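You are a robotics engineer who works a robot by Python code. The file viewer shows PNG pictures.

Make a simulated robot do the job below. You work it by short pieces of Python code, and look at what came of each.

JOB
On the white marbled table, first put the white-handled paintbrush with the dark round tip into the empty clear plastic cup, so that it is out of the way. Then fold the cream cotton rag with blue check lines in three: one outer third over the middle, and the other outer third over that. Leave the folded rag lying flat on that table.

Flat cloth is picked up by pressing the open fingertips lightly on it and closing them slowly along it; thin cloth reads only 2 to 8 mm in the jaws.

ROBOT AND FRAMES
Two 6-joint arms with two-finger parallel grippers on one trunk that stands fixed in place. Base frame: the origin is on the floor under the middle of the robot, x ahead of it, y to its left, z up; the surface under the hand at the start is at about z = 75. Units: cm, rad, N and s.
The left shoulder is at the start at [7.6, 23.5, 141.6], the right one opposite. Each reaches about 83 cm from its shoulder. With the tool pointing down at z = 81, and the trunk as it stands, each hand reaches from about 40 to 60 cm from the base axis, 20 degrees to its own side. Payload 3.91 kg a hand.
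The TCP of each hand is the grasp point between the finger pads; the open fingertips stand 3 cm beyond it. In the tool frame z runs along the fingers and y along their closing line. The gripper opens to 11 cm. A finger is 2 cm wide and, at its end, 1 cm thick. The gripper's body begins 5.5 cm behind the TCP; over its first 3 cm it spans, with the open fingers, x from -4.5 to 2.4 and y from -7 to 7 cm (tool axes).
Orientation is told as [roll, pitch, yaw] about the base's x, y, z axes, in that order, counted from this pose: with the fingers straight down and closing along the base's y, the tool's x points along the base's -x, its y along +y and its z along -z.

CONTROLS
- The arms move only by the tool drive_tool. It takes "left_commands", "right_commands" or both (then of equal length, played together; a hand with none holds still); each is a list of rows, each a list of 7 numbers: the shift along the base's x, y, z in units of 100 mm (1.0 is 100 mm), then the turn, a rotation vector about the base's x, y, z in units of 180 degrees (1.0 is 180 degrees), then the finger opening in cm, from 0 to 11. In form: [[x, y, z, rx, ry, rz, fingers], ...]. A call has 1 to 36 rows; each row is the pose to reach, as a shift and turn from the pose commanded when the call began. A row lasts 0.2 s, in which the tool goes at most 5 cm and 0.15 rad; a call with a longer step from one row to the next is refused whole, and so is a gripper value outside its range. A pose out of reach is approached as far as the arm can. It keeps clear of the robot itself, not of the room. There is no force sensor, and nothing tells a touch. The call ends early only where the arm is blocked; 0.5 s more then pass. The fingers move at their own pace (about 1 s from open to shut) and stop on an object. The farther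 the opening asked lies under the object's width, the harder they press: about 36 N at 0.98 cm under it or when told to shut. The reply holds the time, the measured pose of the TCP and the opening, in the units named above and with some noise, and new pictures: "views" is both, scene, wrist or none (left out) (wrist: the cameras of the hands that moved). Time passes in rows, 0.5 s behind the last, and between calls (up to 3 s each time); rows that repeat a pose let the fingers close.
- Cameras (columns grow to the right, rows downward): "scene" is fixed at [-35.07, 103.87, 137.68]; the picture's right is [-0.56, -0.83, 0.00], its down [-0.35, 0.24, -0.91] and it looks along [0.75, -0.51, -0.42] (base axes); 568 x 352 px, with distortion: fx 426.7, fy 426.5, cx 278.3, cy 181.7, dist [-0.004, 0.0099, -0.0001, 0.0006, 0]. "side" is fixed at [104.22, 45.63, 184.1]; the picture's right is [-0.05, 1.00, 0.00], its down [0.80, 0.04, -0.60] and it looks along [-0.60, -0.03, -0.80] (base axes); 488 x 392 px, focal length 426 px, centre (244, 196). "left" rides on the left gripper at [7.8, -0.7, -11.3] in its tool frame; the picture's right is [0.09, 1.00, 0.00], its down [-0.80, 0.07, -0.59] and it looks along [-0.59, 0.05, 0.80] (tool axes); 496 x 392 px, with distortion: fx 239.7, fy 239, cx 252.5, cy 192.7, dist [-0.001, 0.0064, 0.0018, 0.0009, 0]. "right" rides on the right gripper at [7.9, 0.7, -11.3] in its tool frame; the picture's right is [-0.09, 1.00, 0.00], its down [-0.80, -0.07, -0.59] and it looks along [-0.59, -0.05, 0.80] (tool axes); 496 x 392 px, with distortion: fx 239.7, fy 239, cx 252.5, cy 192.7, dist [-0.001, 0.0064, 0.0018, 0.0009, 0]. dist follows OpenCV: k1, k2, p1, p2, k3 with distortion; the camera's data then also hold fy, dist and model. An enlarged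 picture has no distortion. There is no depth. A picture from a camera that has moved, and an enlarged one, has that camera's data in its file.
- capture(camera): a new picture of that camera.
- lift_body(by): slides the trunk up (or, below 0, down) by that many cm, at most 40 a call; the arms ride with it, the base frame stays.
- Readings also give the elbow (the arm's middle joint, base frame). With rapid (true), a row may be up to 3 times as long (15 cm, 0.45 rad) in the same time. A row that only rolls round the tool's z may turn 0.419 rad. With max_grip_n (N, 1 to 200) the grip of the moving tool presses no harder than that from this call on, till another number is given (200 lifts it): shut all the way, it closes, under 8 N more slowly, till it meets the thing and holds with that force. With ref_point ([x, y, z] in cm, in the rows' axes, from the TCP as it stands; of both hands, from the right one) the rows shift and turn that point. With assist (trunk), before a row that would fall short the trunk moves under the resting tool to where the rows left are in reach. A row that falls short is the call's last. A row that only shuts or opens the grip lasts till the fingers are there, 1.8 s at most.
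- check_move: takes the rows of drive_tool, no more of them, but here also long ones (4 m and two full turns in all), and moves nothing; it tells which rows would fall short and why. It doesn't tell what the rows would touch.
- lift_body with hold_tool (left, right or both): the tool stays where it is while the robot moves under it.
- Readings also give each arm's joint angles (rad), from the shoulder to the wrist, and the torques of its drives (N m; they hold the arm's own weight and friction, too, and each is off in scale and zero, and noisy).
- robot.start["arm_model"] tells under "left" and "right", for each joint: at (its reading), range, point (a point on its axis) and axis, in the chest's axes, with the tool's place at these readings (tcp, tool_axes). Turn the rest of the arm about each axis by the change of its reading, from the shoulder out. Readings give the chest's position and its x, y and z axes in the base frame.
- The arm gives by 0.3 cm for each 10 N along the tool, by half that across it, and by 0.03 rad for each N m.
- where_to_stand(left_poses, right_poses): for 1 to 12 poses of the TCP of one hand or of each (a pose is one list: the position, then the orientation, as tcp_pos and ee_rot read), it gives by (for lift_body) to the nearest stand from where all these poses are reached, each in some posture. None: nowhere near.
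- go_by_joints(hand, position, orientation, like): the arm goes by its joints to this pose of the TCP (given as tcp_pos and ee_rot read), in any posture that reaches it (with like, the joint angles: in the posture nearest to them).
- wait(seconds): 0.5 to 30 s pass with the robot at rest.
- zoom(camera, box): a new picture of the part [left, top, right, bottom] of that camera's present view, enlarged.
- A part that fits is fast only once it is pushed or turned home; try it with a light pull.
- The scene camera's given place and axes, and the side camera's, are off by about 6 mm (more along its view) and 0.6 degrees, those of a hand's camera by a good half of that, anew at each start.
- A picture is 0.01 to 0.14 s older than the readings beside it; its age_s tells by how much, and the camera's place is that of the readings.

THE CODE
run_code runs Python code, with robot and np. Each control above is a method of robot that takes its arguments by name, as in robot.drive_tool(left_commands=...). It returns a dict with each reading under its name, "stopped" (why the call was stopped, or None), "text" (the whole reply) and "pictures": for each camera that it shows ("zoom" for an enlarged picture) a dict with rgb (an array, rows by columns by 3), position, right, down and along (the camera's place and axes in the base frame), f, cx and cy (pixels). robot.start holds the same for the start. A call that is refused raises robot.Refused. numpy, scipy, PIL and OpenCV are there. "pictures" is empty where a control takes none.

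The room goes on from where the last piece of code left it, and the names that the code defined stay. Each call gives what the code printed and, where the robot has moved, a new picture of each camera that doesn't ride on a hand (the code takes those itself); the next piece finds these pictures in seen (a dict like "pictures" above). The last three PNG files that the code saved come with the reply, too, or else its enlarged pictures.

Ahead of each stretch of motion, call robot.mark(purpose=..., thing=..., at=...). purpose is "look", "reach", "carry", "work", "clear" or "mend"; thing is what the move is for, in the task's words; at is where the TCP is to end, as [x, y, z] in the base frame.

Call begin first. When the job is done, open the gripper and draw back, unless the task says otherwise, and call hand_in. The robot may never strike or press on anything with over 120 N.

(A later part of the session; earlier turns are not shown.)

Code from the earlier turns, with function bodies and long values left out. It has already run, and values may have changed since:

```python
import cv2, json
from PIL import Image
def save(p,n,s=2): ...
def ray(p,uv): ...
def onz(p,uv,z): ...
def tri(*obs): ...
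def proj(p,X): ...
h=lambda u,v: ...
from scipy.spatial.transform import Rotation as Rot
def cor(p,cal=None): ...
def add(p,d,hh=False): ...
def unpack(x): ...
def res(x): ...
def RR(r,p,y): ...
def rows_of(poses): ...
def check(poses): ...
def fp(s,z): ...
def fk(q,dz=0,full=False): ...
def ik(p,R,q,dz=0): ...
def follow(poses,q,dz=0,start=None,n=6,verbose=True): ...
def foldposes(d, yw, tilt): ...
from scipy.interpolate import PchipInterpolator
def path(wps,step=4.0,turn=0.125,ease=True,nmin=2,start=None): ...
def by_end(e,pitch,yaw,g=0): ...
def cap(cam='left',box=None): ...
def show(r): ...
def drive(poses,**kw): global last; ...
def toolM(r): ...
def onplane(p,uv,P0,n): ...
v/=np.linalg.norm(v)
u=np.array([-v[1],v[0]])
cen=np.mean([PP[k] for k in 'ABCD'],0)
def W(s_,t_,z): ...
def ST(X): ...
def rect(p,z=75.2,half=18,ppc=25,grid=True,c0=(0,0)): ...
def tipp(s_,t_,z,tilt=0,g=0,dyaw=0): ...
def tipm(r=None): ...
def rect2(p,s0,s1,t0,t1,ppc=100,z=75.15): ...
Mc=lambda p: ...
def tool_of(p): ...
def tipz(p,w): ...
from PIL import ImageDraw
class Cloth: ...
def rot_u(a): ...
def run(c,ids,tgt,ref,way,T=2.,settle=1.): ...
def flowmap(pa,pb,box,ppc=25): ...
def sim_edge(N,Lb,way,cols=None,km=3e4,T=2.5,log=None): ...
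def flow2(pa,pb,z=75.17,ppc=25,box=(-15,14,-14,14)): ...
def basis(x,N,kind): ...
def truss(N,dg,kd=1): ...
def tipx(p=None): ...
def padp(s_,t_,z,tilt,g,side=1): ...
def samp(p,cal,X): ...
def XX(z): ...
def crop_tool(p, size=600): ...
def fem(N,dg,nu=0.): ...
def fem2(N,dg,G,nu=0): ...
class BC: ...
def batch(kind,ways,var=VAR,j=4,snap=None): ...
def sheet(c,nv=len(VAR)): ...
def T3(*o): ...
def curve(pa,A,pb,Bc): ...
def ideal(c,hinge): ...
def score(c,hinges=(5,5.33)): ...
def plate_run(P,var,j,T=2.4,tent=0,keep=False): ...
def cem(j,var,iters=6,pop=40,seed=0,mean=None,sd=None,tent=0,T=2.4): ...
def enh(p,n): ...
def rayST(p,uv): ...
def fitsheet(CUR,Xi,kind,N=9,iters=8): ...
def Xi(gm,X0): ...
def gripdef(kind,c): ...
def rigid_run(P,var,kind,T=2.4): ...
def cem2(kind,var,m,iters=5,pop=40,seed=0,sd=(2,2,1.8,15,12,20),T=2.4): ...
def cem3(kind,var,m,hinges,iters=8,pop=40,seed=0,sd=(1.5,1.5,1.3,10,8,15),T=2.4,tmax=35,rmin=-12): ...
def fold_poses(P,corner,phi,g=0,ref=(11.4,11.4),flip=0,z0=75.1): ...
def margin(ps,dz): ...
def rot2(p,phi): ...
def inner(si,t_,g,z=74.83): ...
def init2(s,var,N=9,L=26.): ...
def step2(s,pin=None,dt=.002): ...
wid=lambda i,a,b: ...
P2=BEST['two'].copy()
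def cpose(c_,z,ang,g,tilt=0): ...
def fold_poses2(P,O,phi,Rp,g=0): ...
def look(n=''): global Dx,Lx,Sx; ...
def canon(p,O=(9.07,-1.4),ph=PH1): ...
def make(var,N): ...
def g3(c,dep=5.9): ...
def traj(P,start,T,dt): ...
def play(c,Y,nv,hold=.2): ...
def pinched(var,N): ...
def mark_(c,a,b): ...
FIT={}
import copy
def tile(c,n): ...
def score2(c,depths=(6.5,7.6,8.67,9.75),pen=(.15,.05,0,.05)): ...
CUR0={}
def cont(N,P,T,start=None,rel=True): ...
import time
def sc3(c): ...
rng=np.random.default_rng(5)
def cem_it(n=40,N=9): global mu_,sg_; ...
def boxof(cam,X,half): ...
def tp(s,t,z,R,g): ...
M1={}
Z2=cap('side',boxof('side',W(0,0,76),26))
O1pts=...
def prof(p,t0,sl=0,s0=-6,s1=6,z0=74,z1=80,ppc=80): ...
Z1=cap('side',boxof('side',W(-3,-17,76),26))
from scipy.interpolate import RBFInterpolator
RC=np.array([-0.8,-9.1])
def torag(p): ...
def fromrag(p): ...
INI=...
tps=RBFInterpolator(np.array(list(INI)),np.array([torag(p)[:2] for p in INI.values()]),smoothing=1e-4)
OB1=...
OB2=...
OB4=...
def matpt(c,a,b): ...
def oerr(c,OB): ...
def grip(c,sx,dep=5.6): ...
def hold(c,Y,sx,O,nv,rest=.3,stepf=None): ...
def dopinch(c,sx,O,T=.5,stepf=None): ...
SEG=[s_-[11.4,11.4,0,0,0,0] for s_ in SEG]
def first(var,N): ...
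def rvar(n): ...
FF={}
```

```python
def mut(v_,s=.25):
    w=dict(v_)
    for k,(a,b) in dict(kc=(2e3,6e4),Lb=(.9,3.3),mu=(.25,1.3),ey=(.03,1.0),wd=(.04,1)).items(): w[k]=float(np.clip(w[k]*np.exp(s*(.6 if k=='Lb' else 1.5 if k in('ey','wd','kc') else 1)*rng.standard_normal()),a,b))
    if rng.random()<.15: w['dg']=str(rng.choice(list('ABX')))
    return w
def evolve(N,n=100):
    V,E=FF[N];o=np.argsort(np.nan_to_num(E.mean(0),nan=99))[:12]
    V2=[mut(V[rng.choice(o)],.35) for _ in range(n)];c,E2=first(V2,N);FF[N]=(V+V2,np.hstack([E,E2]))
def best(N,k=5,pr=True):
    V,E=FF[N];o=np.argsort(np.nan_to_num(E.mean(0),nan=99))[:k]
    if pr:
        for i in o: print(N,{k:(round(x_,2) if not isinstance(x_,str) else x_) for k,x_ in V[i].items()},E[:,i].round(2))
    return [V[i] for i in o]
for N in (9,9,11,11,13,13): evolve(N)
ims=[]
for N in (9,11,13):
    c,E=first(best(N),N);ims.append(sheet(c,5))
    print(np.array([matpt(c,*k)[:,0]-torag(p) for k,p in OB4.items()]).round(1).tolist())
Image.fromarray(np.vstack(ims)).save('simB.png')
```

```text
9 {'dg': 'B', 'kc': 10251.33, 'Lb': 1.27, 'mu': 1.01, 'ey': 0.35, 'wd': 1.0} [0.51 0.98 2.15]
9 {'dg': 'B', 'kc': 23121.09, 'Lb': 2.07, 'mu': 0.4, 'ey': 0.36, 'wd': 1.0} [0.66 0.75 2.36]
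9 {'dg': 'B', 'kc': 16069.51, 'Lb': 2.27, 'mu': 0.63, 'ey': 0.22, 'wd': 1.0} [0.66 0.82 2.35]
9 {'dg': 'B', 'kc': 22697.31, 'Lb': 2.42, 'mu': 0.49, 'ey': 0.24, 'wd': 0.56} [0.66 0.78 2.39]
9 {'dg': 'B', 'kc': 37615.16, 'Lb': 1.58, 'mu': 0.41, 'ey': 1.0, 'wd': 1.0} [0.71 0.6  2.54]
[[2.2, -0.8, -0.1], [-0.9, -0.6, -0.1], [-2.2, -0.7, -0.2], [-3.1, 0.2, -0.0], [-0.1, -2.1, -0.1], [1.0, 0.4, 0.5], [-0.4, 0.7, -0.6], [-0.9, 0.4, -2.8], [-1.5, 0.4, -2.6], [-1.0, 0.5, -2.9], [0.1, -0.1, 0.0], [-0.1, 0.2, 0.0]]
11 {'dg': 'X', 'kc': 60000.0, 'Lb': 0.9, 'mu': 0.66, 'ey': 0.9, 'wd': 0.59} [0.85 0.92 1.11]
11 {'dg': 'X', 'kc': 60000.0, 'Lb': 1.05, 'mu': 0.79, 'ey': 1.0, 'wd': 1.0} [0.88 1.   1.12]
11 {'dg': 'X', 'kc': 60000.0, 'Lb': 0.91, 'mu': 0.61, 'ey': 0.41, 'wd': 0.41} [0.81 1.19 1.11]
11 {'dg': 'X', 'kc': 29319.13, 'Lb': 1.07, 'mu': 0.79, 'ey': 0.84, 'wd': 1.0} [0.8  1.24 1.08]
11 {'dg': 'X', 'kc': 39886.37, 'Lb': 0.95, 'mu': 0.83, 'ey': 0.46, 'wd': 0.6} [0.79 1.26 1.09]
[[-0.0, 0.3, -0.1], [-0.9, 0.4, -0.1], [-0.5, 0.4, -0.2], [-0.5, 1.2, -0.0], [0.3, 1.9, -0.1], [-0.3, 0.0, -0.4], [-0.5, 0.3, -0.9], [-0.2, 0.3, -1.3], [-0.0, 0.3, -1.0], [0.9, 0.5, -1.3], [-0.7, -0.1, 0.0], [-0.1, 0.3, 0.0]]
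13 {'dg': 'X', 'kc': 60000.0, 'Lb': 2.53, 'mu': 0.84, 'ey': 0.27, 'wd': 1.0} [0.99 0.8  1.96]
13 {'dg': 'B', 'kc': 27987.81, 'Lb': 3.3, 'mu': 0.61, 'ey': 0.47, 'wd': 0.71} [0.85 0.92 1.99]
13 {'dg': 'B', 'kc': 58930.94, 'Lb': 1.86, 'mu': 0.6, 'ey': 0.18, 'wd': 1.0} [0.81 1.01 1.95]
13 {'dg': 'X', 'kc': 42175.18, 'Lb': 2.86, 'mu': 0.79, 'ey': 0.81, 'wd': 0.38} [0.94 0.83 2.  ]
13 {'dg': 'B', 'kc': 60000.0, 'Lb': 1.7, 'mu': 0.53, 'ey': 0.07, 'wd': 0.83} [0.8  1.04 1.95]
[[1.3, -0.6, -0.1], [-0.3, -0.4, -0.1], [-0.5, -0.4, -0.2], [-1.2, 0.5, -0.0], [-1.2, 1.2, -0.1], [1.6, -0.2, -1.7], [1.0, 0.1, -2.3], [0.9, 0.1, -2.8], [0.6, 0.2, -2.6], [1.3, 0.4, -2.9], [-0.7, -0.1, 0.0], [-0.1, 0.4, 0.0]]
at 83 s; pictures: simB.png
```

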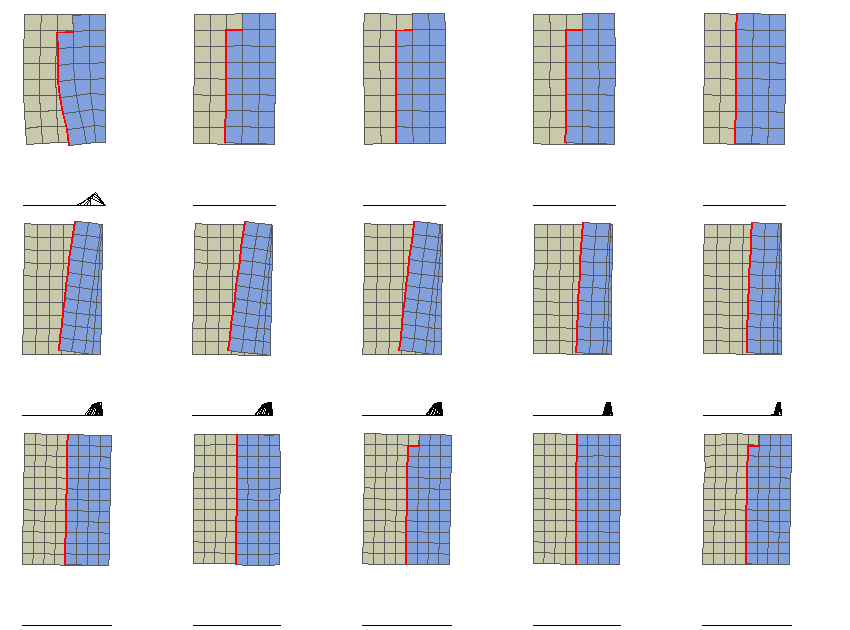

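```python
src='''
class AC(BC):
    def setup(s):
        N=s.N;I=s.I;idx={tuple(e):k for k,e in enumerate(s.E)};P=[]
        for i in range(N):
            for j in range(N-2):
                P.append((idx[(I(i,j),I(i,j+1))],idx[(I(i,j+1),I(i,j+2))]));P.append((idx[(I(j,i),I(j+1,i))],idx[(I(j+1,i),I(j+2,i))]))
        P=np.array(P);s.P1,s.P2=P.T;n=len(P);m=len(s.E)
        s.S1=sp.csr_matrix((np.ones(n,'f'),(s.P1,np.arange(n))),shape=(m,n));s.S2=sp.csr_matrix((np.ones(n,'f'),(s.P2,np.arange(n))),shape=(m,n))
        T=[]
        for i in range(N-1):
            for j in range(N-1): T+=[(I(i,j),I(i+1,j),I(i+1,j+1)),(I(i,j),I(i+1,j+1),I(i,j+1))]
        s.T=np.array(T);cs=s.x0[s.T,0].mean(1);ns=s.x0[:,0]
        s.ok=(np.abs(ns[:,None]-cs[None])>4.2)&(np.maximum(ns[:,None],cs[None])>3.0)
        s.col=False;s.k=0;s.keys=np.zeros(0,np.int64);s.side=np.zeros(0,'f');s.ins=np.zeros(0,bool);s.muc=.7
    def geom(s,X):
        p=X[s.cn];a=X[s.ct[:,0]];e1=X[s.ct[:,1]]-a;e2=X[s.ct[:,2]]-a;r=p-a
        n=np.cross(e1,e2);A2=(n*n).sum(1)+1e-6;b1=(np.cross(r,e2)*n).sum(1)/A2;b2=(np.cross(e1,r)*n).sum(1)/A2
        n/=np.sqrt(A2)[:,None];return n,(r*n).sum(1),np.stack([1-b1-b2,b1,b2],1)
    def refresh(s):
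        X=np.ascontiguousarray(s.x.transpose(2,0,1));C=X[:,s.T].mean(2);nn=X.shape[1];nt=len(s.T)
        d=(X*X).sum(2)[:,:,None]+(C*C).sum(2)[:,None]-2*X@C.transpose(0,2,1)
        b,i,t=np.nonzero((d<(s.h*.95)**2)&s.ok);s.cn=b*nn+i;s.ct=b[:,None]*nn+s.T[t];keys=s.cn*nt+t
        n,d,w=s.geom(X.reshape(-1,3));side=np.where(d>=0,1,-1).astype('f')
        if len(s.keys):
            j=np.clip(np.searchsorted(s.keys,keys),0,len(s.keys)-1);old=(s.keys[j]==keys)&(w.min(1)>-.25);side[old]=s.side[j[old]]
        k=(w.min(1)>-.45)&(np.abs(d)<1.2);s.cn,s.ct,s.keys,s.side=s.cn[k],s.ct[k],keys[k],side[k]
        k=(w[k].min(1)>-.2)&(d[k]*s.side<.8)&(d[k]*s.side>-.6);s.an,s.at=s.cn[k],s.ct[k];s.asd=s.side[k]
    def contact(s,dt):
        if s.k%12==0: s.refresh()
        if s.k%4==0:
            s.cn,s.ct=s.an,s.at;X=np.ascontiguousarray(s.x.transpose(2,0,1)).reshape(-1,3);n,d,w=s.geom(X)
            k=(w.min(1)>-.1)&(d*s.asd<.55);w=np.clip(w[k],0,1);w/=w.sum(1,keepdims=True);s.n=n[k]*s.asd[k,None];m=k.sum();nn=s.x.shape[0]
            ids=np.c_[s.an[k],s.at[k]];ids=(ids%nn)*s.B+ids//nn
            s.J=sp.csr_matrix((np.c_[np.ones(m),-w].astype('f').ravel(),ids.ravel(),np.arange(m+1)*4),shape=(m,nn*s.B));s.JT=s.J.T
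            aJ=abs(s.J);s.me=1/(aJ@np.maximum(1,aJ.T@np.ones(m,'f')))
        s.k+=1
        if not len(s.n): return
        f=lambda a:a.transpose(0,2,1).reshape(-1,3)
        d=((s.J@f(s.x))*s.n).sum(1);vr=s.J@f(s.v);vn=(vr*s.n).sum(1);vt=vr-vn[:,None]*s.n;g=.25-d
        jn=np.maximum(0,np.where(g>0,np.minimum(g*.1/dt,15),g/dt)-vn);l=np.sqrt((vt*vt).sum(1))+1e-6
        imp=(jn[:,None]*s.n-vt*np.minimum(1,s.muc*jn/l)[:,None])*s.me[:,None]
        s.v+=(s.JT@imp).reshape(-1,s.B,3).transpose(0,2,1)
    def step(s,pin=None,dt=.002):
        x,v_=s.x,s.v;d=-s.mm(s.DT,x);l=np.sqrt((d*d).sum(1))+1e-6;n=d/l[:,None]
        s.lr=np.minimum(np.clip(s.lr,l-s.ey,l+s.ey),s.l0)
        f=s.kc*(l-s.lr)+(s.kt-s.kc)*np.maximum(l-s.l0,0)-s.cd*(s.mm(s.DT,v_)*n).sum(1)
        e1=n[s.P1];e2=n[s.P2];c=np.clip((e1*e2).sum(1),-.995,.9999);g=(s.kb*s.h*np.arccos(c)/np.sqrt(1-c*c)).astype('f')[:,None];c=c[:,None]
        F=n*f[:,None]-(s.mm(s.S1,g*(e2-c*e1))+s.mm(s.S2,g*(e1-c*e2)))*(s.h/np.maximum(l,.6*s.h))[:,None]
        a=s.mm(s.D,F)-s.damp*v_;a[:,2]-=981;v_+=dt*a
        if s.col: s.contact(dt)
        j=np.maximum(0,-(x[:,2]+dt*v_[:,2]))/dt;v_[:,2]+=j;vt=np.hypot(v_[:,0],v_[:,1])+1e-6
        v_[:,:2]*=np.maximum(0,1-s.mu*j/vt)[:,None]
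        if pin is not None: v_[pin[0]]=(pin[1]-x[pin[0]])/dt
        x+=dt*v_
'''
exec(src)
make0=globals().get('make0',make)
def make(var,N):
    c=make0(var,N);c.__class__=AC;c.setup();return c
def rvar(n):
    lu=lambda a,b:float(np.exp(rng.uniform(np.log(a),np.log(b))))
    return [dict(dg=str(rng.choice(list('ABX'))),kc=lu(4e3,6e4),Lb=rng.uniform(.9,2.2),mu=rng.uniform(.3,1.1),ey=lu(.06,1),wd=lu(.08,1)) for _ in range(n)]
FF={}
for N in (9,11,13):
    t0=time.time();V=rvar(100);c,E=first(V,N);FF[N]=(V,E);print(N,round(time.time()-t0,1));best(N)
```

```text
9 8.6
9 {'dg': 'X', 'kc': 21747.18, 'Lb': 1.59, 'mu': 0.49, 'ey': 0.37, 'wd': 0.96} [0.83 0.58 2.4 ]
9 {'dg': 'X', 'kc': 32035.63, 'Lb': 1.9, 'mu': 0.55, 'ey': 0.12, 'wd': 0.3} [0.75 0.73 2.41]
9 {'dg': 'B', 'kc': 43051.13, 'Lb': 2.13, 'mu': 0.46, 'ey': 0.65, 'wd': 0.37} [0.71 0.7  2.58]
9 {'dg': 'B', 'kc': 35196.04, 'Lb': 1.61, 'mu': 0.54, 'ey': 0.14, 'wd': 0.6} [0.67 0.73 2.62]
9 {'dg': 'B', 'kc': 34452.29, 'Lb': 1.36, 'mu': 0.36, 'ey': 0.2, 'wd': 0.38} [0.72 0.8  2.59]
11 20.1
11 {'dg': 'X', 'kc': 55548.31, 'Lb': 2.0, 'mu': 0.97, 'ey': 0.19, 'wd': 0.31} [0.79 0.99 1.54]
11 {'dg': 'B', 'kc': 54008.95, 'Lb': 0.96, 'mu': 0.45, 'ey': 0.11, 'wd': 0.65} [0.76 0.89 1.87]
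11 {'dg': 'X', 'kc': 16416.12, 'Lb': 2.07, 'mu': 0.89, 'ey': 0.09, 'wd': 0.37} [0.68 1.25 1.62]
11 {'dg': 'B', 'kc': 20157.47, 'Lb': 1.32, 'mu': 0.63, 'ey': 0.23, 'wd': 0.72} [0.77 1.11 1.67]
11 {'dg': 'X', 'kc': 43521.01, 'Lb': 2.09, 'mu': 0.8, 'ey': 0.68, 'wd': 0.25} [0.77 0.98 1.82]
13 31.3
13 {'dg': 'B', 'kc': 30112.26, 'Lb': 2.11, 'mu': 0.69, 'ey': 0.26, 'wd': 0.18} [0.78 1.07 1.66]
13 {'dg': 'B', 'kc': 42818.68, 'Lb': 2.13, 'mu': 0.77, 'ey': 0.25, 'wd': 0.17} [0.76 1.1  1.65]
13 {'dg': 'A', 'kc': 45465.87, 'Lb': 2.06, 'mu': 0.68, 'ey': 0.42, 'wd': 0.23} [0.84 0.82 1.89]
13 {'dg': 'A', 'kc': 29441.0, 'Lb': 2.06, 'mu': 0.72, 'ey': 0.14, 'wd': 0.2} [0.79 0.95 1.81]
13 {'dg': 'X', 'kc': 25039.26, 'Lb': 1.61, 'mu': 0.6, 'ey': 0.06, 'wd': 0.91} [0.78 0.95 2.01]
at 83 s; pictures: none, as the robot has not moved
```

```python
def mut(v_,s=.25):
    w=dict(v_)
    for k,(a,b) in dict(kc=(2e3,6e4),Lb=(.9,4),mu=(.25,1.4),ey=(.03,1.0),wd=(.04,1)).items(): w[k]=float(np.clip(w[k]*np.exp(s*(.7 if k=='Lb' else 1.5 if k in('ey','wd','kc') else 1)*rng.standard_normal()),a,b))
    if rng.random()<.15: w['dg']=str(rng.choice(list('ABX')))
    return w
for N in (9,9,11,11,13,13): evolve(N,70)
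ims=[]
for N in (9,11,13):
    c,E=first(best(N),N);ims.append(sheet(c,5))
    print(np.array([matpt(c,*k)[:,0]-torag(p) for k,p in OB4.items()]).round(1).tolist())
Image.fromarray(np.vstack(ims)).save('simB.png')
```

```text
9 {'dg': 'X', 'kc': 60000.0, 'Lb': 1.19, 'mu': 0.49, 'ey': 0.19, 'wd': 1.0} [0.99 0.53 1.75]
9 {'dg': 'X', 'kc': 60000.0, 'Lb': 1.32, 'mu': 0.63, 'ey': 0.48, 'wd': 1.0} [0.98 0.96 1.33]
9 {'dg': 'X', 'kc': 27589.93, 'Lb': 2.86, 'mu': 0.57, 'ey': 0.18, 'wd': 0.26} [0.84 0.79 1.97]
9 {'dg': 'X', 'kc': 37617.05, 'Lb': 2.09, 'mu': 0.54, 'ey': 0.42, 'wd': 1.0} [0.95 0.94 1.76]
9 {'dg': 'X', 'kc': 16098.34, 'Lb': 1.83, 'mu': 0.54, 'ey': 0.18, 'wd': 1.0} [0.8  0.82 2.08]
[[-1.1, -0.2, -0.1], [-2.3, 0.0, -0.1], [-2.0, 0.0, -0.1], [-2.1, 0.9, -0.0], [-1.4, 1.6, -0.1], [-0.7, -0.2, -1.7], [-1.1, 0.0, -2.3], [-0.9, -0.0, -1.7], [-0.9, 0.1, -1.0], [0.1, 0.2, -0.9], [-0.7, -0.1, 0.0], [0.0, 0.2, 0.0]]
11 {'dg': 'X', 'kc': 51039.89, 'Lb': 0.9, 'mu': 0.77, 'ey': 0.17, 'wd': 1.0} [0.85 0.93 1.03]
11 {'dg': 'X', 'kc': 60000.0, 'Lb': 1.47, 'mu': 0.94, 'ey': 0.32, 'wd': 1.0} [0.88 0.97 1.15]
11 {'dg': 'X', 'kc': 60000.0, 'Lb': 1.51, 'mu': 0.92, 'ey': 0.45, 'wd': 1.0} [0.89 0.94 1.18]
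11 {'dg': 'X', 'kc': 41779.6, 'Lb': 2.83, 'mu': 0.57, 'ey': 0.12, 'wd': 1.0} [0.88 0.73 1.48]
11 {'dg': 'X', 'kc': 60000.0, 'Lb': 2.71, 'mu': 0.87, 'ey': 0.12, 'wd': 0.43} [0.84 0.82 1.47]
[[0.6, -0.0, -0.1], [-0.5, 0.2, -0.1], [-0.3, 0.2, -0.2], [-0.4, 1.0, -0.0], [0.3, 1.7, -0.1], [0.1, -0.1, -0.3], [-0.3, 0.2, -0.9], [0.0, 0.2, -1.2], [0.1, 0.3, -1.0], [1.3, 0.4, -1.3], [-0.7, -0.1, 0.0], [-0.1, 0.3, 0.0]]
13 {'dg': 'B', 'kc': 45315.73, 'Lb': 2.41, 'mu': 0.66, 'ey': 0.34, 'wd': 0.98} [0.8  0.96 1.29]
13 {'dg': 'X', 'kc': 18554.24, 'Lb': 2.37, 'mu': 0.84, 'ey': 0.05, 'wd': 1.0} [0.78 0.8  1.53]
13 {'dg': 'B', 'kc': 25591.36, 'Lb': 2.51, 'mu': 0.68, 'ey': 0.31, 'wd': 1.0} [0.76 0.93 1.46]
13 {'dg': 'B', 'kc': 52681.72, 'Lb': 2.09, 'mu': 0.83, 'ey': 0.38, 'wd': 0.7} [0.78 0.95 1.43]
13 {'dg': 'B', 'kc': 34500.89, 'Lb': 2.13, 'mu': 0.69, 'ey': 0.21, 'wd': 1.0} [0.78 0.96 1.44]
[[0.8, 0.1, -0.1], [-0.3, 0.3, -0.1], [-0.2, 0.3, -0.2], [-0.5, 1.1, -0.0], [-0.0, 1.8, -0.1], [0.7, 0.0, 0.2], [0.6, 0.3, -0.7], [1.0, 0.3, -1.3], [1.0, 0.4, -1.3], [2.0, 0.5, -1.5], [-0.6, 0.0, 0.0], [-0.1, 0.4, 0.0]]
at 83 s; pictures: simB.png
```

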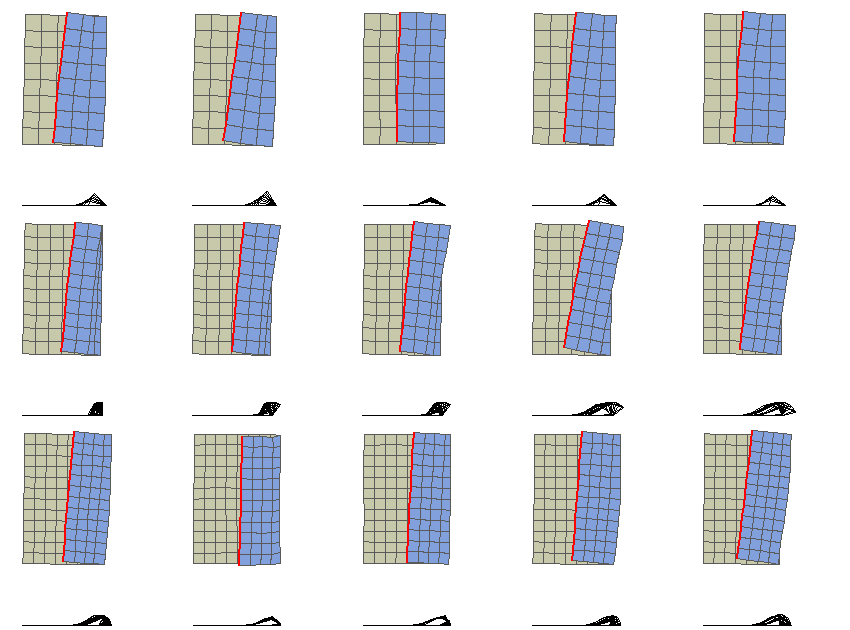

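```python
ENS={9:[best(9,5,False)[i] for i in (1,3)],11:[best(11,5,False)[i] for i in (1,3)],13:[best(13,5,False)[i] for i in (0,3)]}
def first_col(var,N):
    c=make(var,N);c.x[:,:2]=tps((c.x0[:,:2]+13)/26)[:,:,None];O=torag((9.07,-1.4));dopinch(c,1,O);c.col=True
    for s_,T in zip(SEG,(1.3,1.2,1.2)): hold(c,traj(s_[None,1:],s_[0],T,c.dt),1,O,c.B)
    for k in range(int(.5/c.dt)): c.step(None,c.dt)
    return c
def tile2(c,n):
    d=tile(c,n);nt=len(c.T);nn=c.x.shape[0]
    d.keys=np.concatenate([c.keys+r*c.B*nn*nt for r in range(n)]);d.side=np.tile(c.side,n);d.k=0;return d
ST1={};ST2={};OB_=torag((-12.03,5.25))+2.9*np.array([.7071,-.7071,0])
for N in ENS:
    c=first_col(ENS[N],N);print(N,oerr(c,OB4).round(2));ST1[N]=copy.deepcopy(c)
    dopinch(c,-1,OB_,T=.8);hold(c,np.zeros((1,5,6)),-1,OB_,c.B);ST2[N]=c
def sc4(c):
    m=c.x0[:,0];Y=np.c_[np.where(m>4.33,8.67-m,np.where(m<-4.33,-8.67-m,m))*.85,c.x0[:,1]];Y-=Y.mean(0);X=c.x[:,:2]-c.x[:,:2].mean(0)
    a=np.arctan2((Y[:,0,None]*X[:,1]-Y[:,1,None]*X[:,0]).sum(0),(Y[:,0,None]*X[:,0]+Y[:,1,None]*X[:,1]).sum(0))
    Yr=np.stack([Y[:,0,None]*np.cos(a)-Y[:,1,None]*np.sin(a),Y[:,0,None]*np.sin(a)+Y[:,1,None]*np.cos(a)],1)
    e=((X-Yr)**2).sum(1)+2*np.maximum(0,c.x[:,2]-2.3)**2
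    return np.nan_to_num(np.sqrt(e.mean(0))+.12*np.sqrt(e.max(0)),nan=9)
def second(N,P,T=3.2,snaps=0,c0=None,start=None,O=None):
    c0=c0 or ST2[N];c=tile2(c0,len(P));Y=traj(P,np.zeros(6) if start is None else start,T,c.dt);O=OB_ if O is None else O;im=[]
    for Yk in np.array_split(Y,max(snaps,1),1):
        hold(c,Yk,-1,O,c0.B,rest=0)
        if snaps: im.append(np.vstack([draw2(c,b) for b in range(c.B)]))
    hold(c,Y[:,-1:],-1,O,c0.B,rest=.15)
    for k in range(int(.5/c.dt)): c.step(None,c.dt)
    if snaps: im.append(np.vstack([draw2(c,b) for b in range(c.B)]));c.im=np.hstack(im)
    return c
def draw2(s,b,pp=5):
    X=s.x[:,:,b];N=s.N;I=s.I;im=Image.new('RGB',(30*pp,43*pp),'white');d=ImageDraw.Draw(im)
    Q=[[I(i,j),I(i+1,j),I(i+1,j+1),I(i,j+1)] for i in range(N-1) for j in range(N-1)]
    for t in sorted(Q,key=lambda t:X[t,2].mean()):
        P=X[t];up=np.cross(P[2]-P[0],P[3]-P[1])[2]>0;m=s.x0[t,0].mean();col=np.array((130,160,220) if m>4 else (230,170,120) if m<-4 else (200,200,170))
        d.polygon([((p[0]+18)*pp,(18-p[1])*pp) for p in P],fill=tuple((col*(1 if up else .75)).astype(int)),outline=(90,90,90))
    for j,cl in ((0,(255,0,0)),(N//2,(0,150,0)),(N-1,(0,0,255))): d.line([((X[I(i,j),0]+18)*pp,(42-X[I(i,j),2])*pp) for i in range(N)],fill=cl)
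    d.line([((X[I(0,j),0]+18)*pp,(18-X[I(0,j),1])*pp) for j in range(N)],fill=(255,0,0),width=2)
    return np.array(im)
PA=np.array([[-2,-2.3,3.4,8.7,-4.5,-15],[-5,-3.8,5.4,17,-4,-47],[-11.2,-5.8,7.7,21,-7,-76],[-13,-4.5,7,26,-6,-85],[-11.5,-1.2,5.2,30,-10,-88],[-8.6,0,3.8,35,-15,-85]],float)
ims=[]
for N in ENS:
    t0=time.time();c=second(N,PA[None],snaps=6);print(N,sc4(c).round(2),c.x[:,2].max(0).round(1),round(time.time()-t0,1));ims.append(np.hstack([np.vstack([draw2(ST2[N],b) for b in range(2)]),c.im]))
Image.fromarray(np.vstack(ims)).save('simC.png')
```

```text
9 [1.91 4.97]
11 [4.03 3.26]
13 [1.55 4.05]
9 [2.44 4.48] [3.4 2.9] 3.2
11 [3.   2.99] [3.2 2.5] 5.6
13 [3.8  3.39] [2.2 2.1] 6.1
at 83 s; pictures: simC.png
```

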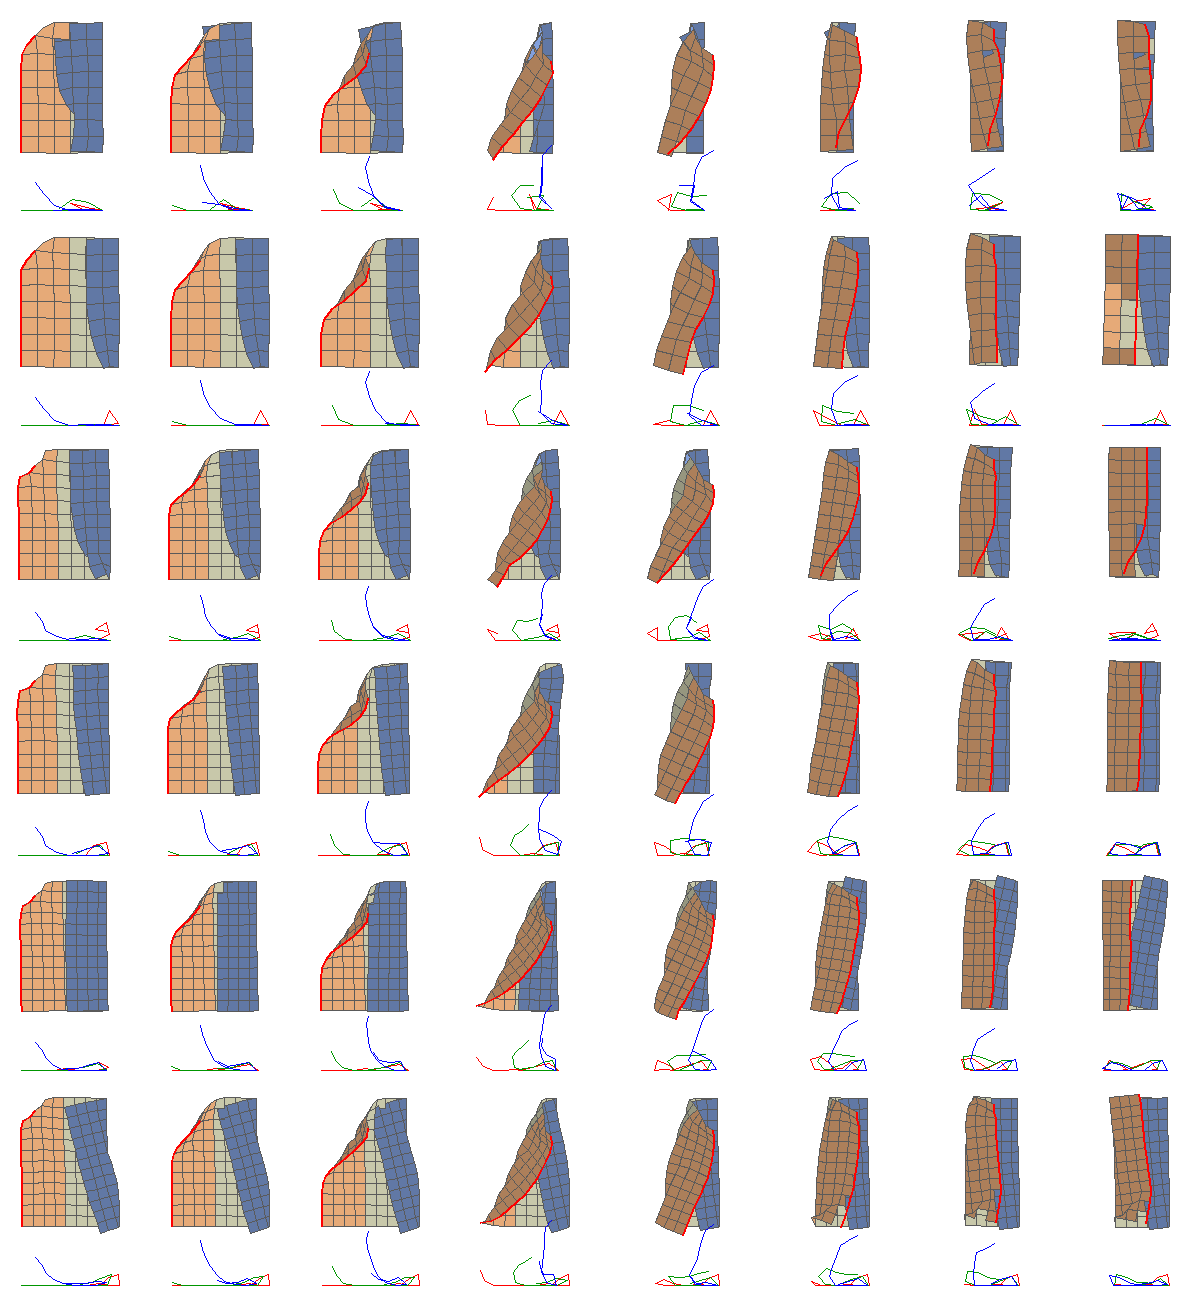

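```python
from scipy.interpolate import CubicSpline
bs=[0.0,.2625,.5125,.7625,1]
rowsM=[]
for b,e,x1,x3,hm,out in zip(bs,['A','e b1','e b2','e b3','B'],['base x(.2375,0)','base x(.2375,b1)','base x(.2375,b2)','base x(.2375,b3)','base x(.2375,1)'],['x(.7375,0)','x(.7375,b1)','x(.7375,b2)','x(.7375,b3)','x(.7375,1)'],['D','hem b1','hem b2','hem b3','C'],[(.6,-21.7),(1.2,-15.4),(2.1,-8.9),(3.2,-2.6),(4.0,3.4)]):
    e_,x1_,x3_,h_=[torag(M1[k]) for k in(e,x1,x3,hm)];e_[2]=x1_[2]=0;o=torag((*out,75.9));h_[2]=.25
    if b==0: x1_[1]-=.3;x3_[1]-=.3
    if 0<b<1: h_[0]-=.3
    mid=x1_+(o-x1_)*6.4/np.hypot(*(o-x1_)[:2]);mid[2]=0;m2=h_+(x3_-h_)*.52;m2[2]=.3+.25*x3_[2]
    rowsM.append(PchipInterpolator([0,.2375,.4875,.625,.7375,.87,1],np.array([e_,x1_,mid,o,x3_,m2,h_])))
def measured(var,N):
    c=make(var,N);a=np.linspace(0,1,N);G=CubicSpline(bs,np.array([r_(a) for r_ in rowsM]))(a).transpose(1,0,2).reshape(-1,3)
    c.x[:]=G[:,:,None];c.col=True;c.muc=1.0;ids=np.arange(N*N);hemids=np.r_[0:N,N*N-N:N*N];p=c.x[hemids].copy();c.damp=20
    for k in range(int(.4/c.dt)): c.step((hemids,p),c.dt)
    for k in range(int(.3/c.dt)): c.step(None,c.dt)
    c.damp=2
    for k in range(int(.5/c.dt)): c.step(None,c.dt)
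    return c
for N in (9,11,13):
    V=best(N,30,False)+rvar(20);c=measured(V,N);e=oerr(c,OB4);E=FF[N][1];m=np.r_[np.sort(np.nan_to_num(E.mean(0),nan=99))[:30],np.full(20,2.)]
    o=np.argsort(e+m)[:2];ENS[N]=[V[i] for i in o];print(N,np.sort(e)[:8].round(2),e[o].round(2),m[o].round(2),[{k:(round(x_,2) if not isinstance(x_,str) else x_) for k,x_ in V[i].items()} for i in o])
ims=[]
for N in ENS:
    c=measured(ENS[N],N);ST1[N]=copy.deepcopy(c)
    dopinch(c,-1,OB_,T=.8);hold(c,np.zeros((1,5,6)),-1,OB_,c.B);ST2[N]=c
PA=np.array([[-2,-2.3,3.4,8.7,-4.5,-15],[-5,-3.8,5.4,17,-4,-47],[-11.2,-5.8,7.7,21,-7,-76],[-15.4,-5.5,7,26,-6,-85],[-13.5,-1.5,5.2,30,-10,-88],[-10,0,3.8,35,-15,-85]],float)
for N in ENS:
    t0=time.time();c=second(N,PA[None],snaps=6);print(N,sc4(c).round(2),c.x[:,2].max(0).round(1),round(time.time()-t0,1));ims.append(np.hstack([np.vstack([draw2(ST1[N],b) for b in range(2)]),np.vstack([draw2(ST2[N],b) for b in range(2)]),c.im]))
Image.fromarray(np.vstack(ims)).save('simC.png')
```

```text
9 [0.57 0.6  0.6  0.61 0.61 0.63 0.63 0.64] [0.61 0.65] [1.09 1.09] [{'dg': 'X', 'kc': 60000.0, 'Lb': 1.19, 'mu': 0.49, 'ey': 0.19, 'wd': 1.0}, {'dg': 'X', 'kc': 60000.0, 'Lb': 1.32, 'mu': 0.63, 'ey': 0.48, 'wd': 1.0}]
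11 [0.7  0.75 0.82 0.83 0.86 0.89 0.89 0.93] [0.7  0.83] [1.05 1.03] [{'dg': 'X', 'kc': 60000.0, 'Lb': 2.72, 'mu': 0.64, 'ey': 0.08, 'wd': 0.29}, {'dg': 'X', 'kc': 41779.6, 'Lb': 2.83, 'mu': 0.57, 'ey': 0.12, 'wd': 1.0}]
13 [0.75 0.78 0.85 0.86 0.9  0.95 0.97 1.01] [0.78 0.75] [1.04 1.1 ] [{'dg': 'X', 'kc': 18554.24, 'Lb': 2.37, 'mu': 0.84, 'ey': 0.05, 'wd': 1.0}, {'dg': 'A', 'kc': 17714.54, 'Lb': 2.59, 'mu': 0.57, 'ey': 0.1, 'wd': 0.39}]
9 [1.71 1.74] [3.2 3.2] 2.0
11 [2.6  6.42] [2.6 2.7] 3.7
13 [5.12 6.53] [2.2 2.1] 4.9
at 83 s; pictures: simC.png
```

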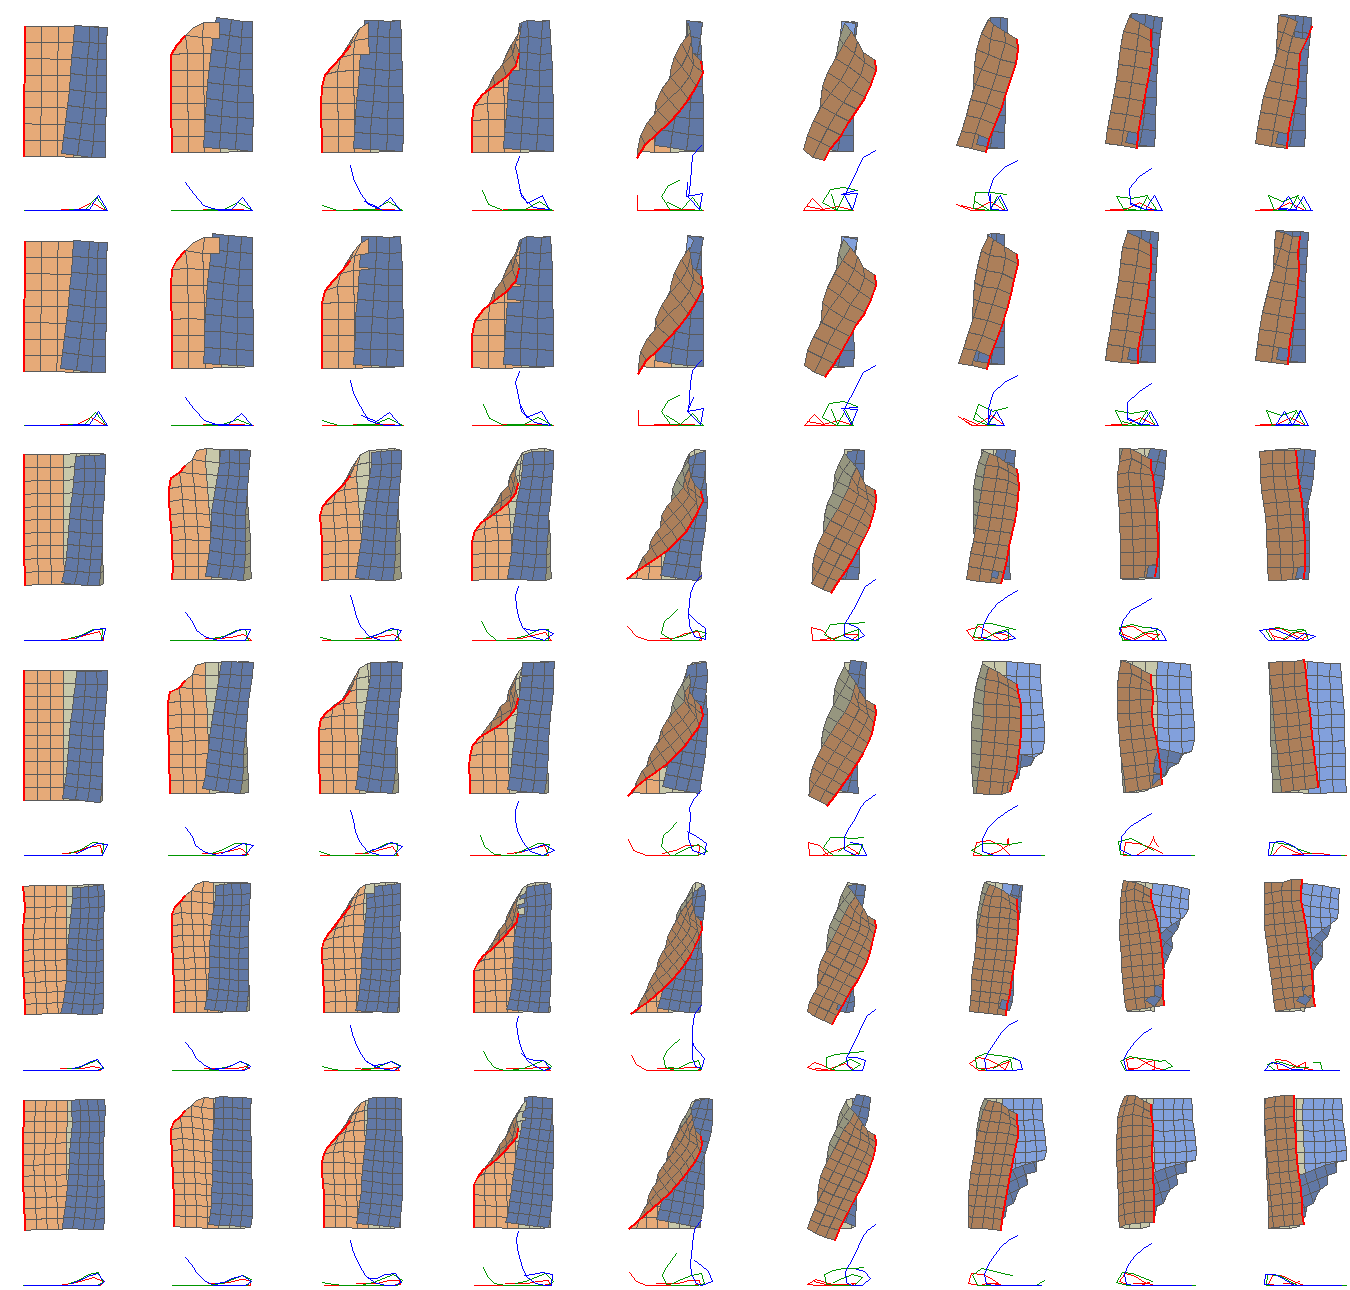

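```python
mu2=np.array([[-2,-2.3,3.2,8,-4.5,-15],[-5.5,-4.5,5.0,17,-4,-47],[-10,-5.5,6,21,-7,-76],[-12,-3.5,5.5,28,-8,-85],[-11.8,-1,4.8,32,-10,-88],[-10.3,0,3.9,35,-15,-85]],float)
sg2=np.array([[1,1.2,.8,5,5,8],[1.5,1.5,1.2,6,7,12],[1.8,1.8,1.2,7,8,12],[1.8,1.6,1.1,7,8,12],[1.4,1.2,.8,5,6,10],[1.1,.8,.2,4,5,8]],float)
LO2=np.array([-17,-12,2,-10,-30,-115]);HI2=np.array([3,5,10,42,20,10]);hist2=[]
def clip2(P):
    P=np.clip(P,LO2,HI2);P[...,2]=np.maximum(P[...,2],np.clip(2+(-P[...,0]-4)*.4,2,3.9));return P
def cem2(n=28,Ns=(9,11,13)):
    global mu2,sg2
    P=clip2(mu2+sg2*rng.standard_normal((n,)+mu2.shape));P[0]=mu2
    e=np.hstack([sc4(second(N,P,T=2.8)).reshape(n,-1) for N in Ns]);m=e.mean(1);o=np.argsort(m)[:max(5,n//5)]
    hist2.append((P,e));print('mean path',e[0].round(2),'best',e[o[0]].round(2),m[o].mean().round(2))
    mu2=P[o].mean(0);sg2=.7*sg2+.3*P[o].std(0)
t0=time.time();cem2();print(time.time()-t0);cem2();print(mu2.round(1))
```

```text
mean path [2.7  2.34 2.52 2.58 3.13 5.68] best [2.42 2.54 1.26 1.11 1.84 2.89] 2.23
58.66160583496094
mean path [2.68 2.44 1.83 2.14 1.91 5.68] best [2.45 2.45 1.37 1.6  1.7  2.21] 2.09
[[ -1.6  -1.7   3.6  12.3  -5.7  -4.6]
 [ -4.4  -4.9   4.8  14.2   0.7 -46.2]
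 [ -8.5  -5.6   5.4  19.6  -6.9 -78.6]
 [-13.7  -2.    4.7  22.9 -14.2 -66.7]
 [-10.9  -0.8   4.6  30.7 -10.1 -87.6]
 [-10.6  -0.7   4.   35.3 -13.9 -91.8]]
at 83 s; pictures: none, as the robot has not moved
```

```python
cem2();cem2();print(mu2.round(1))
```

```text
mean path [2.37 1.87 1.27 1.73 1.81 3.48] best [1.93 1.87 1.7  1.75 1.68 2.88] 2.05
mean path [1.97 1.83 1.31 1.85 1.75 3.55] best [1.81 1.76 1.12 1.38 1.67 2.08] 1.81
[[ -1.9  -1.6   4.3  11.5  -7.2   1.5]
 [ -5.2  -4.6   5.6  12.1   7.3 -42.6]
 [ -6.4  -6.1   5.3  17.1 -12.1 -67.3]
 [-13.2  -2.1   4.4  24.  -13.2 -64.9]
 [-10.8  -1.6   4.6  33.1 -10.1 -87.2]
 [-11.5  -1.1   3.9  37.1 -12.6 -81. ]]
at 83 s; pictures: none, as the robot has not moved
```

```python
cem2();cem2();print(mu2.round(1));print(sg2.round(1))
```

```text
mean path [1.76 1.74 1.13 1.42 1.77 3.02] best [1.9  1.78 1.16 1.22 1.53 1.82] 1.67
mean path [1.91 1.37 1.25 1.41 1.82 2.25] best [1.91 1.37 1.25 1.41 1.82 2.25] 1.71
[[ -1.8  -1.9   4.9  12.1 -10.6  -7.7]
 [ -6.2  -5.5   4.9  17.5   6.4 -33.1]
 [ -5.1  -5.8   5.2  14.  -14.7 -66.2]
 [-12.6  -1.6   4.9  27.4 -16.1 -74.2]
 [-11.   -1.7   4.9  39.  -13.3 -91.8]
 [-11.3  -1.1   4.   34.9 -14.7 -75.3]]
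[[ 0.5  0.9  0.7  4.1  3.3  6.3]
 [ 1.   0.9  0.8  4.5  2.9  8.7]
 [ 1.6  1.   0.7  4.5  5.2  8.9]
 [ 1.   0.7  0.5  5.   5.6 10.6]
 [ 0.5  1.1  0.7  4.2  5.5  7.9]
 [ 0.7  0.4  0.1  2.9  2.9  4.1]]
at 83 s; pictures: none, as the robot has not moved
```

```python
PB=np.array([[-1.8,-2,3.8,9,-5,-10],[-4.5,-5,5,15,-3,-36],[-7.5,-5.4,5.2,18,-10,-64],[-12,-2.2,4.9,27,-15,-76],[-12,-1.3,4.6,34,-14,-85],[-11.3,-1.0,4,35,-14,-80]],float)
ims=[]
for N in ENS:
    c=second(N,PB[None],T=3.4,snaps=6);print(N,sc4(c).round(2),c.x[:,2].max(0).round(1));ims.append(np.hstack([np.vstack([draw2(ST2[N],b) for b in range(2)]),c.im]))
Image.fromarray(np.vstack(ims)).save('simC.png')
for N in ENS: print(N,sc4(second(N,mu2[None],T=3.4)).round(2))
```

```text
9 [2.79 2.34] [3.1 3.2]
11 [1.81 1.9 ] [2.9 3. ]
13 [1.93 3.67] [1.6 2.4]
9 [1.87 1.45]
11 [1.24 1.19]
13 [1.55 2.44]
at 83 s; pictures: simC.png
```

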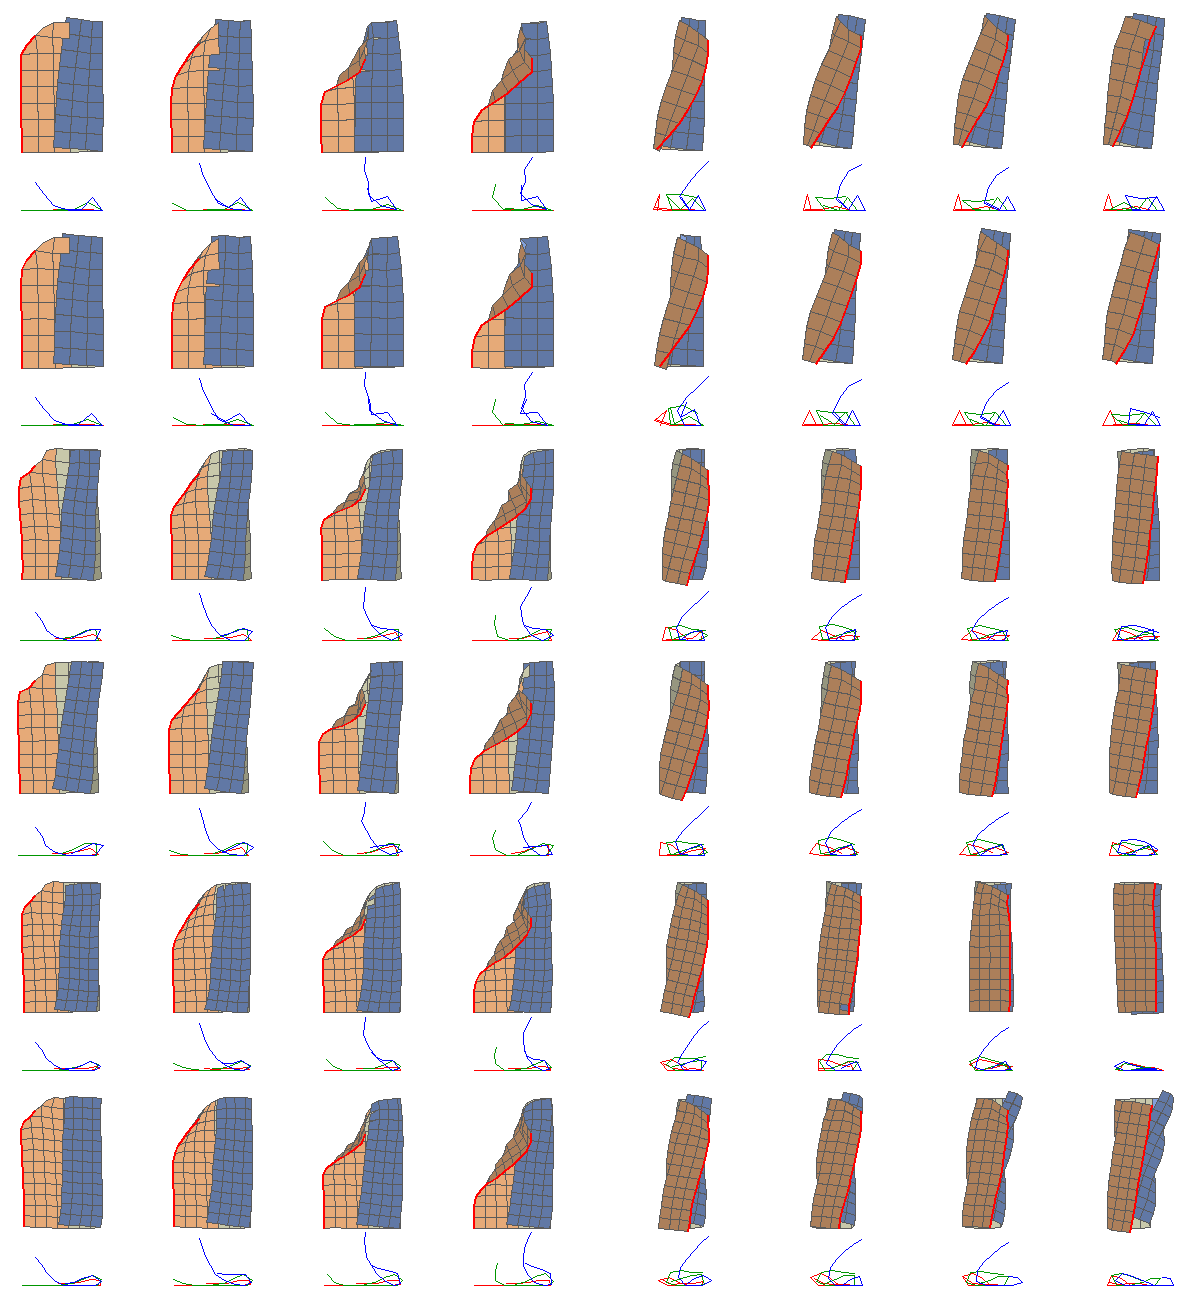

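```python
mu6=mu2.copy()
mu2=np.array([[-3.2,-3.5,4.6,12,-4,-22],[-6.5,-5.8,5.2,16,-10,-60],[-13,-2.2,4.9,28,-15,-80],[-11.3,-1.0,4,35,-14,-80]],float)
sg2=np.array([[1.2,1.3,1,5,7,8],[2,1.7,1.2,7,9,12],[1.4,1.6,1,7,8,12],[.9,.8,.2,4,5,8]],float)
def cem2(n=28,Ns=(9,11,13),T=3.0):
    global mu2,sg2
    P=clip2(mu2+sg2*rng.standard_normal((n,)+mu2.shape));P[0]=mu2
    e=np.hstack([sc4(second(N,P,T=T)).reshape(n,-1) for N in Ns]);m=e.mean(1);o=np.argsort(m)[:max(5,n//5)]
    hist2.append((P,e));print('mean path',e[0].round(2),'best',e[o[0]].round(2),m[o].mean().round(2))
    mu2=P[o].mean(0);sg2=.75*sg2+.25*P[o].std(0)
cem2();cem2();print(mu2.round(1))
```

```text
mean path [2.53 2.53 1.76 1.78 1.69 3.24] best [2.74 1.83 1.51 1.2  1.65 2.83] 2.14
mean path [2.76 2.22 1.12 1.32 1.81 4.18] best [1.92 1.77 1.19 1.31 1.75 2.2 ] 1.82
[[ -3.8  -2.1   4.9  13.9  -3.5 -24.8]
 [ -3.3  -6.6   5.3  14.5 -11.3 -53.8]
 [-12.5  -1.3   5.   24.9 -19.7 -97.5]
 [-11.4  -1.3   4.1  37.1 -14.3 -78.9]]
at 83 s; pictures: none, as the robot has not moved
```

```python
cem2();cem2();print(mu2.round(1))
```

```text
mean path [1.86 1.86 1.19 1.22 1.78 2.36] best [1.86 1.86 1.19 1.22 1.78 2.36] 1.79
mean path [2.22 2.05 1.39 1.38 1.9  2.18] best [2.03 1.87 1.33 1.39 1.42 2.03] 1.76
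[[ -3.3  -2.2   5.1  13.8  -5.5 -27.2]
 [ -3.3  -6.4   4.5  19.4  -4.1 -58.7]
 [-13.2  -1.5   4.8  23.7 -21.5 -99.8]
 [-11.2  -1.6   4.2  33.8  -8.8 -80.2]]
at 83 s; pictures: none, as the robot has not moved
```

```python
cem2();cem2();print(mu2.round(1));print(sg2.round(1))
ims=[]
for N in ENS:
    c=second(N,mu2[None],T=3.4,snaps=8);print(N,sc4(c).round(2),c.x[:,2].max(0).round(1));ims.append(c.im)
Image.fromarray(np.vstack(ims)).save('simC.png')
```

```text
mean path [2.27 1.83 1.27 1.35 1.87 2.04] best [1.82 1.39 1.34 1.21 1.5  2.35] 1.72
mean path [2.08 1.81 1.14 1.29 1.55 2.36] best [1.87 1.9  1.11 1.17 1.45 2.49] 1.7
[[  -4.2   -1.2    6.1   17.6   -1.1  -26.5]
 [  -3.5   -6.2    4.4   20.    -2.9  -59.1]
 [ -12.6   -1.1    4.7   27.6  -21.7 -104. ]
 [ -11.1   -1.2    4.1   33.5   -9.6  -83.1]]
[[0.8 1.1 0.7 3.6 4.9 5.6]
 [1.3 1.  0.6 5.4 5.2 7.3]
 [0.7 0.7 0.5 4.3 4.4 7.9]
 [0.4 0.6 0.1 3.4 3.9 6.3]]
9 [1.83 1.85] [3.2 3.1]
11 [1.18 1.23] [3.  2.8]
13 [1.46 2.2 ] [2.2 2.4]
at 83 s; pictures: simC.png
```

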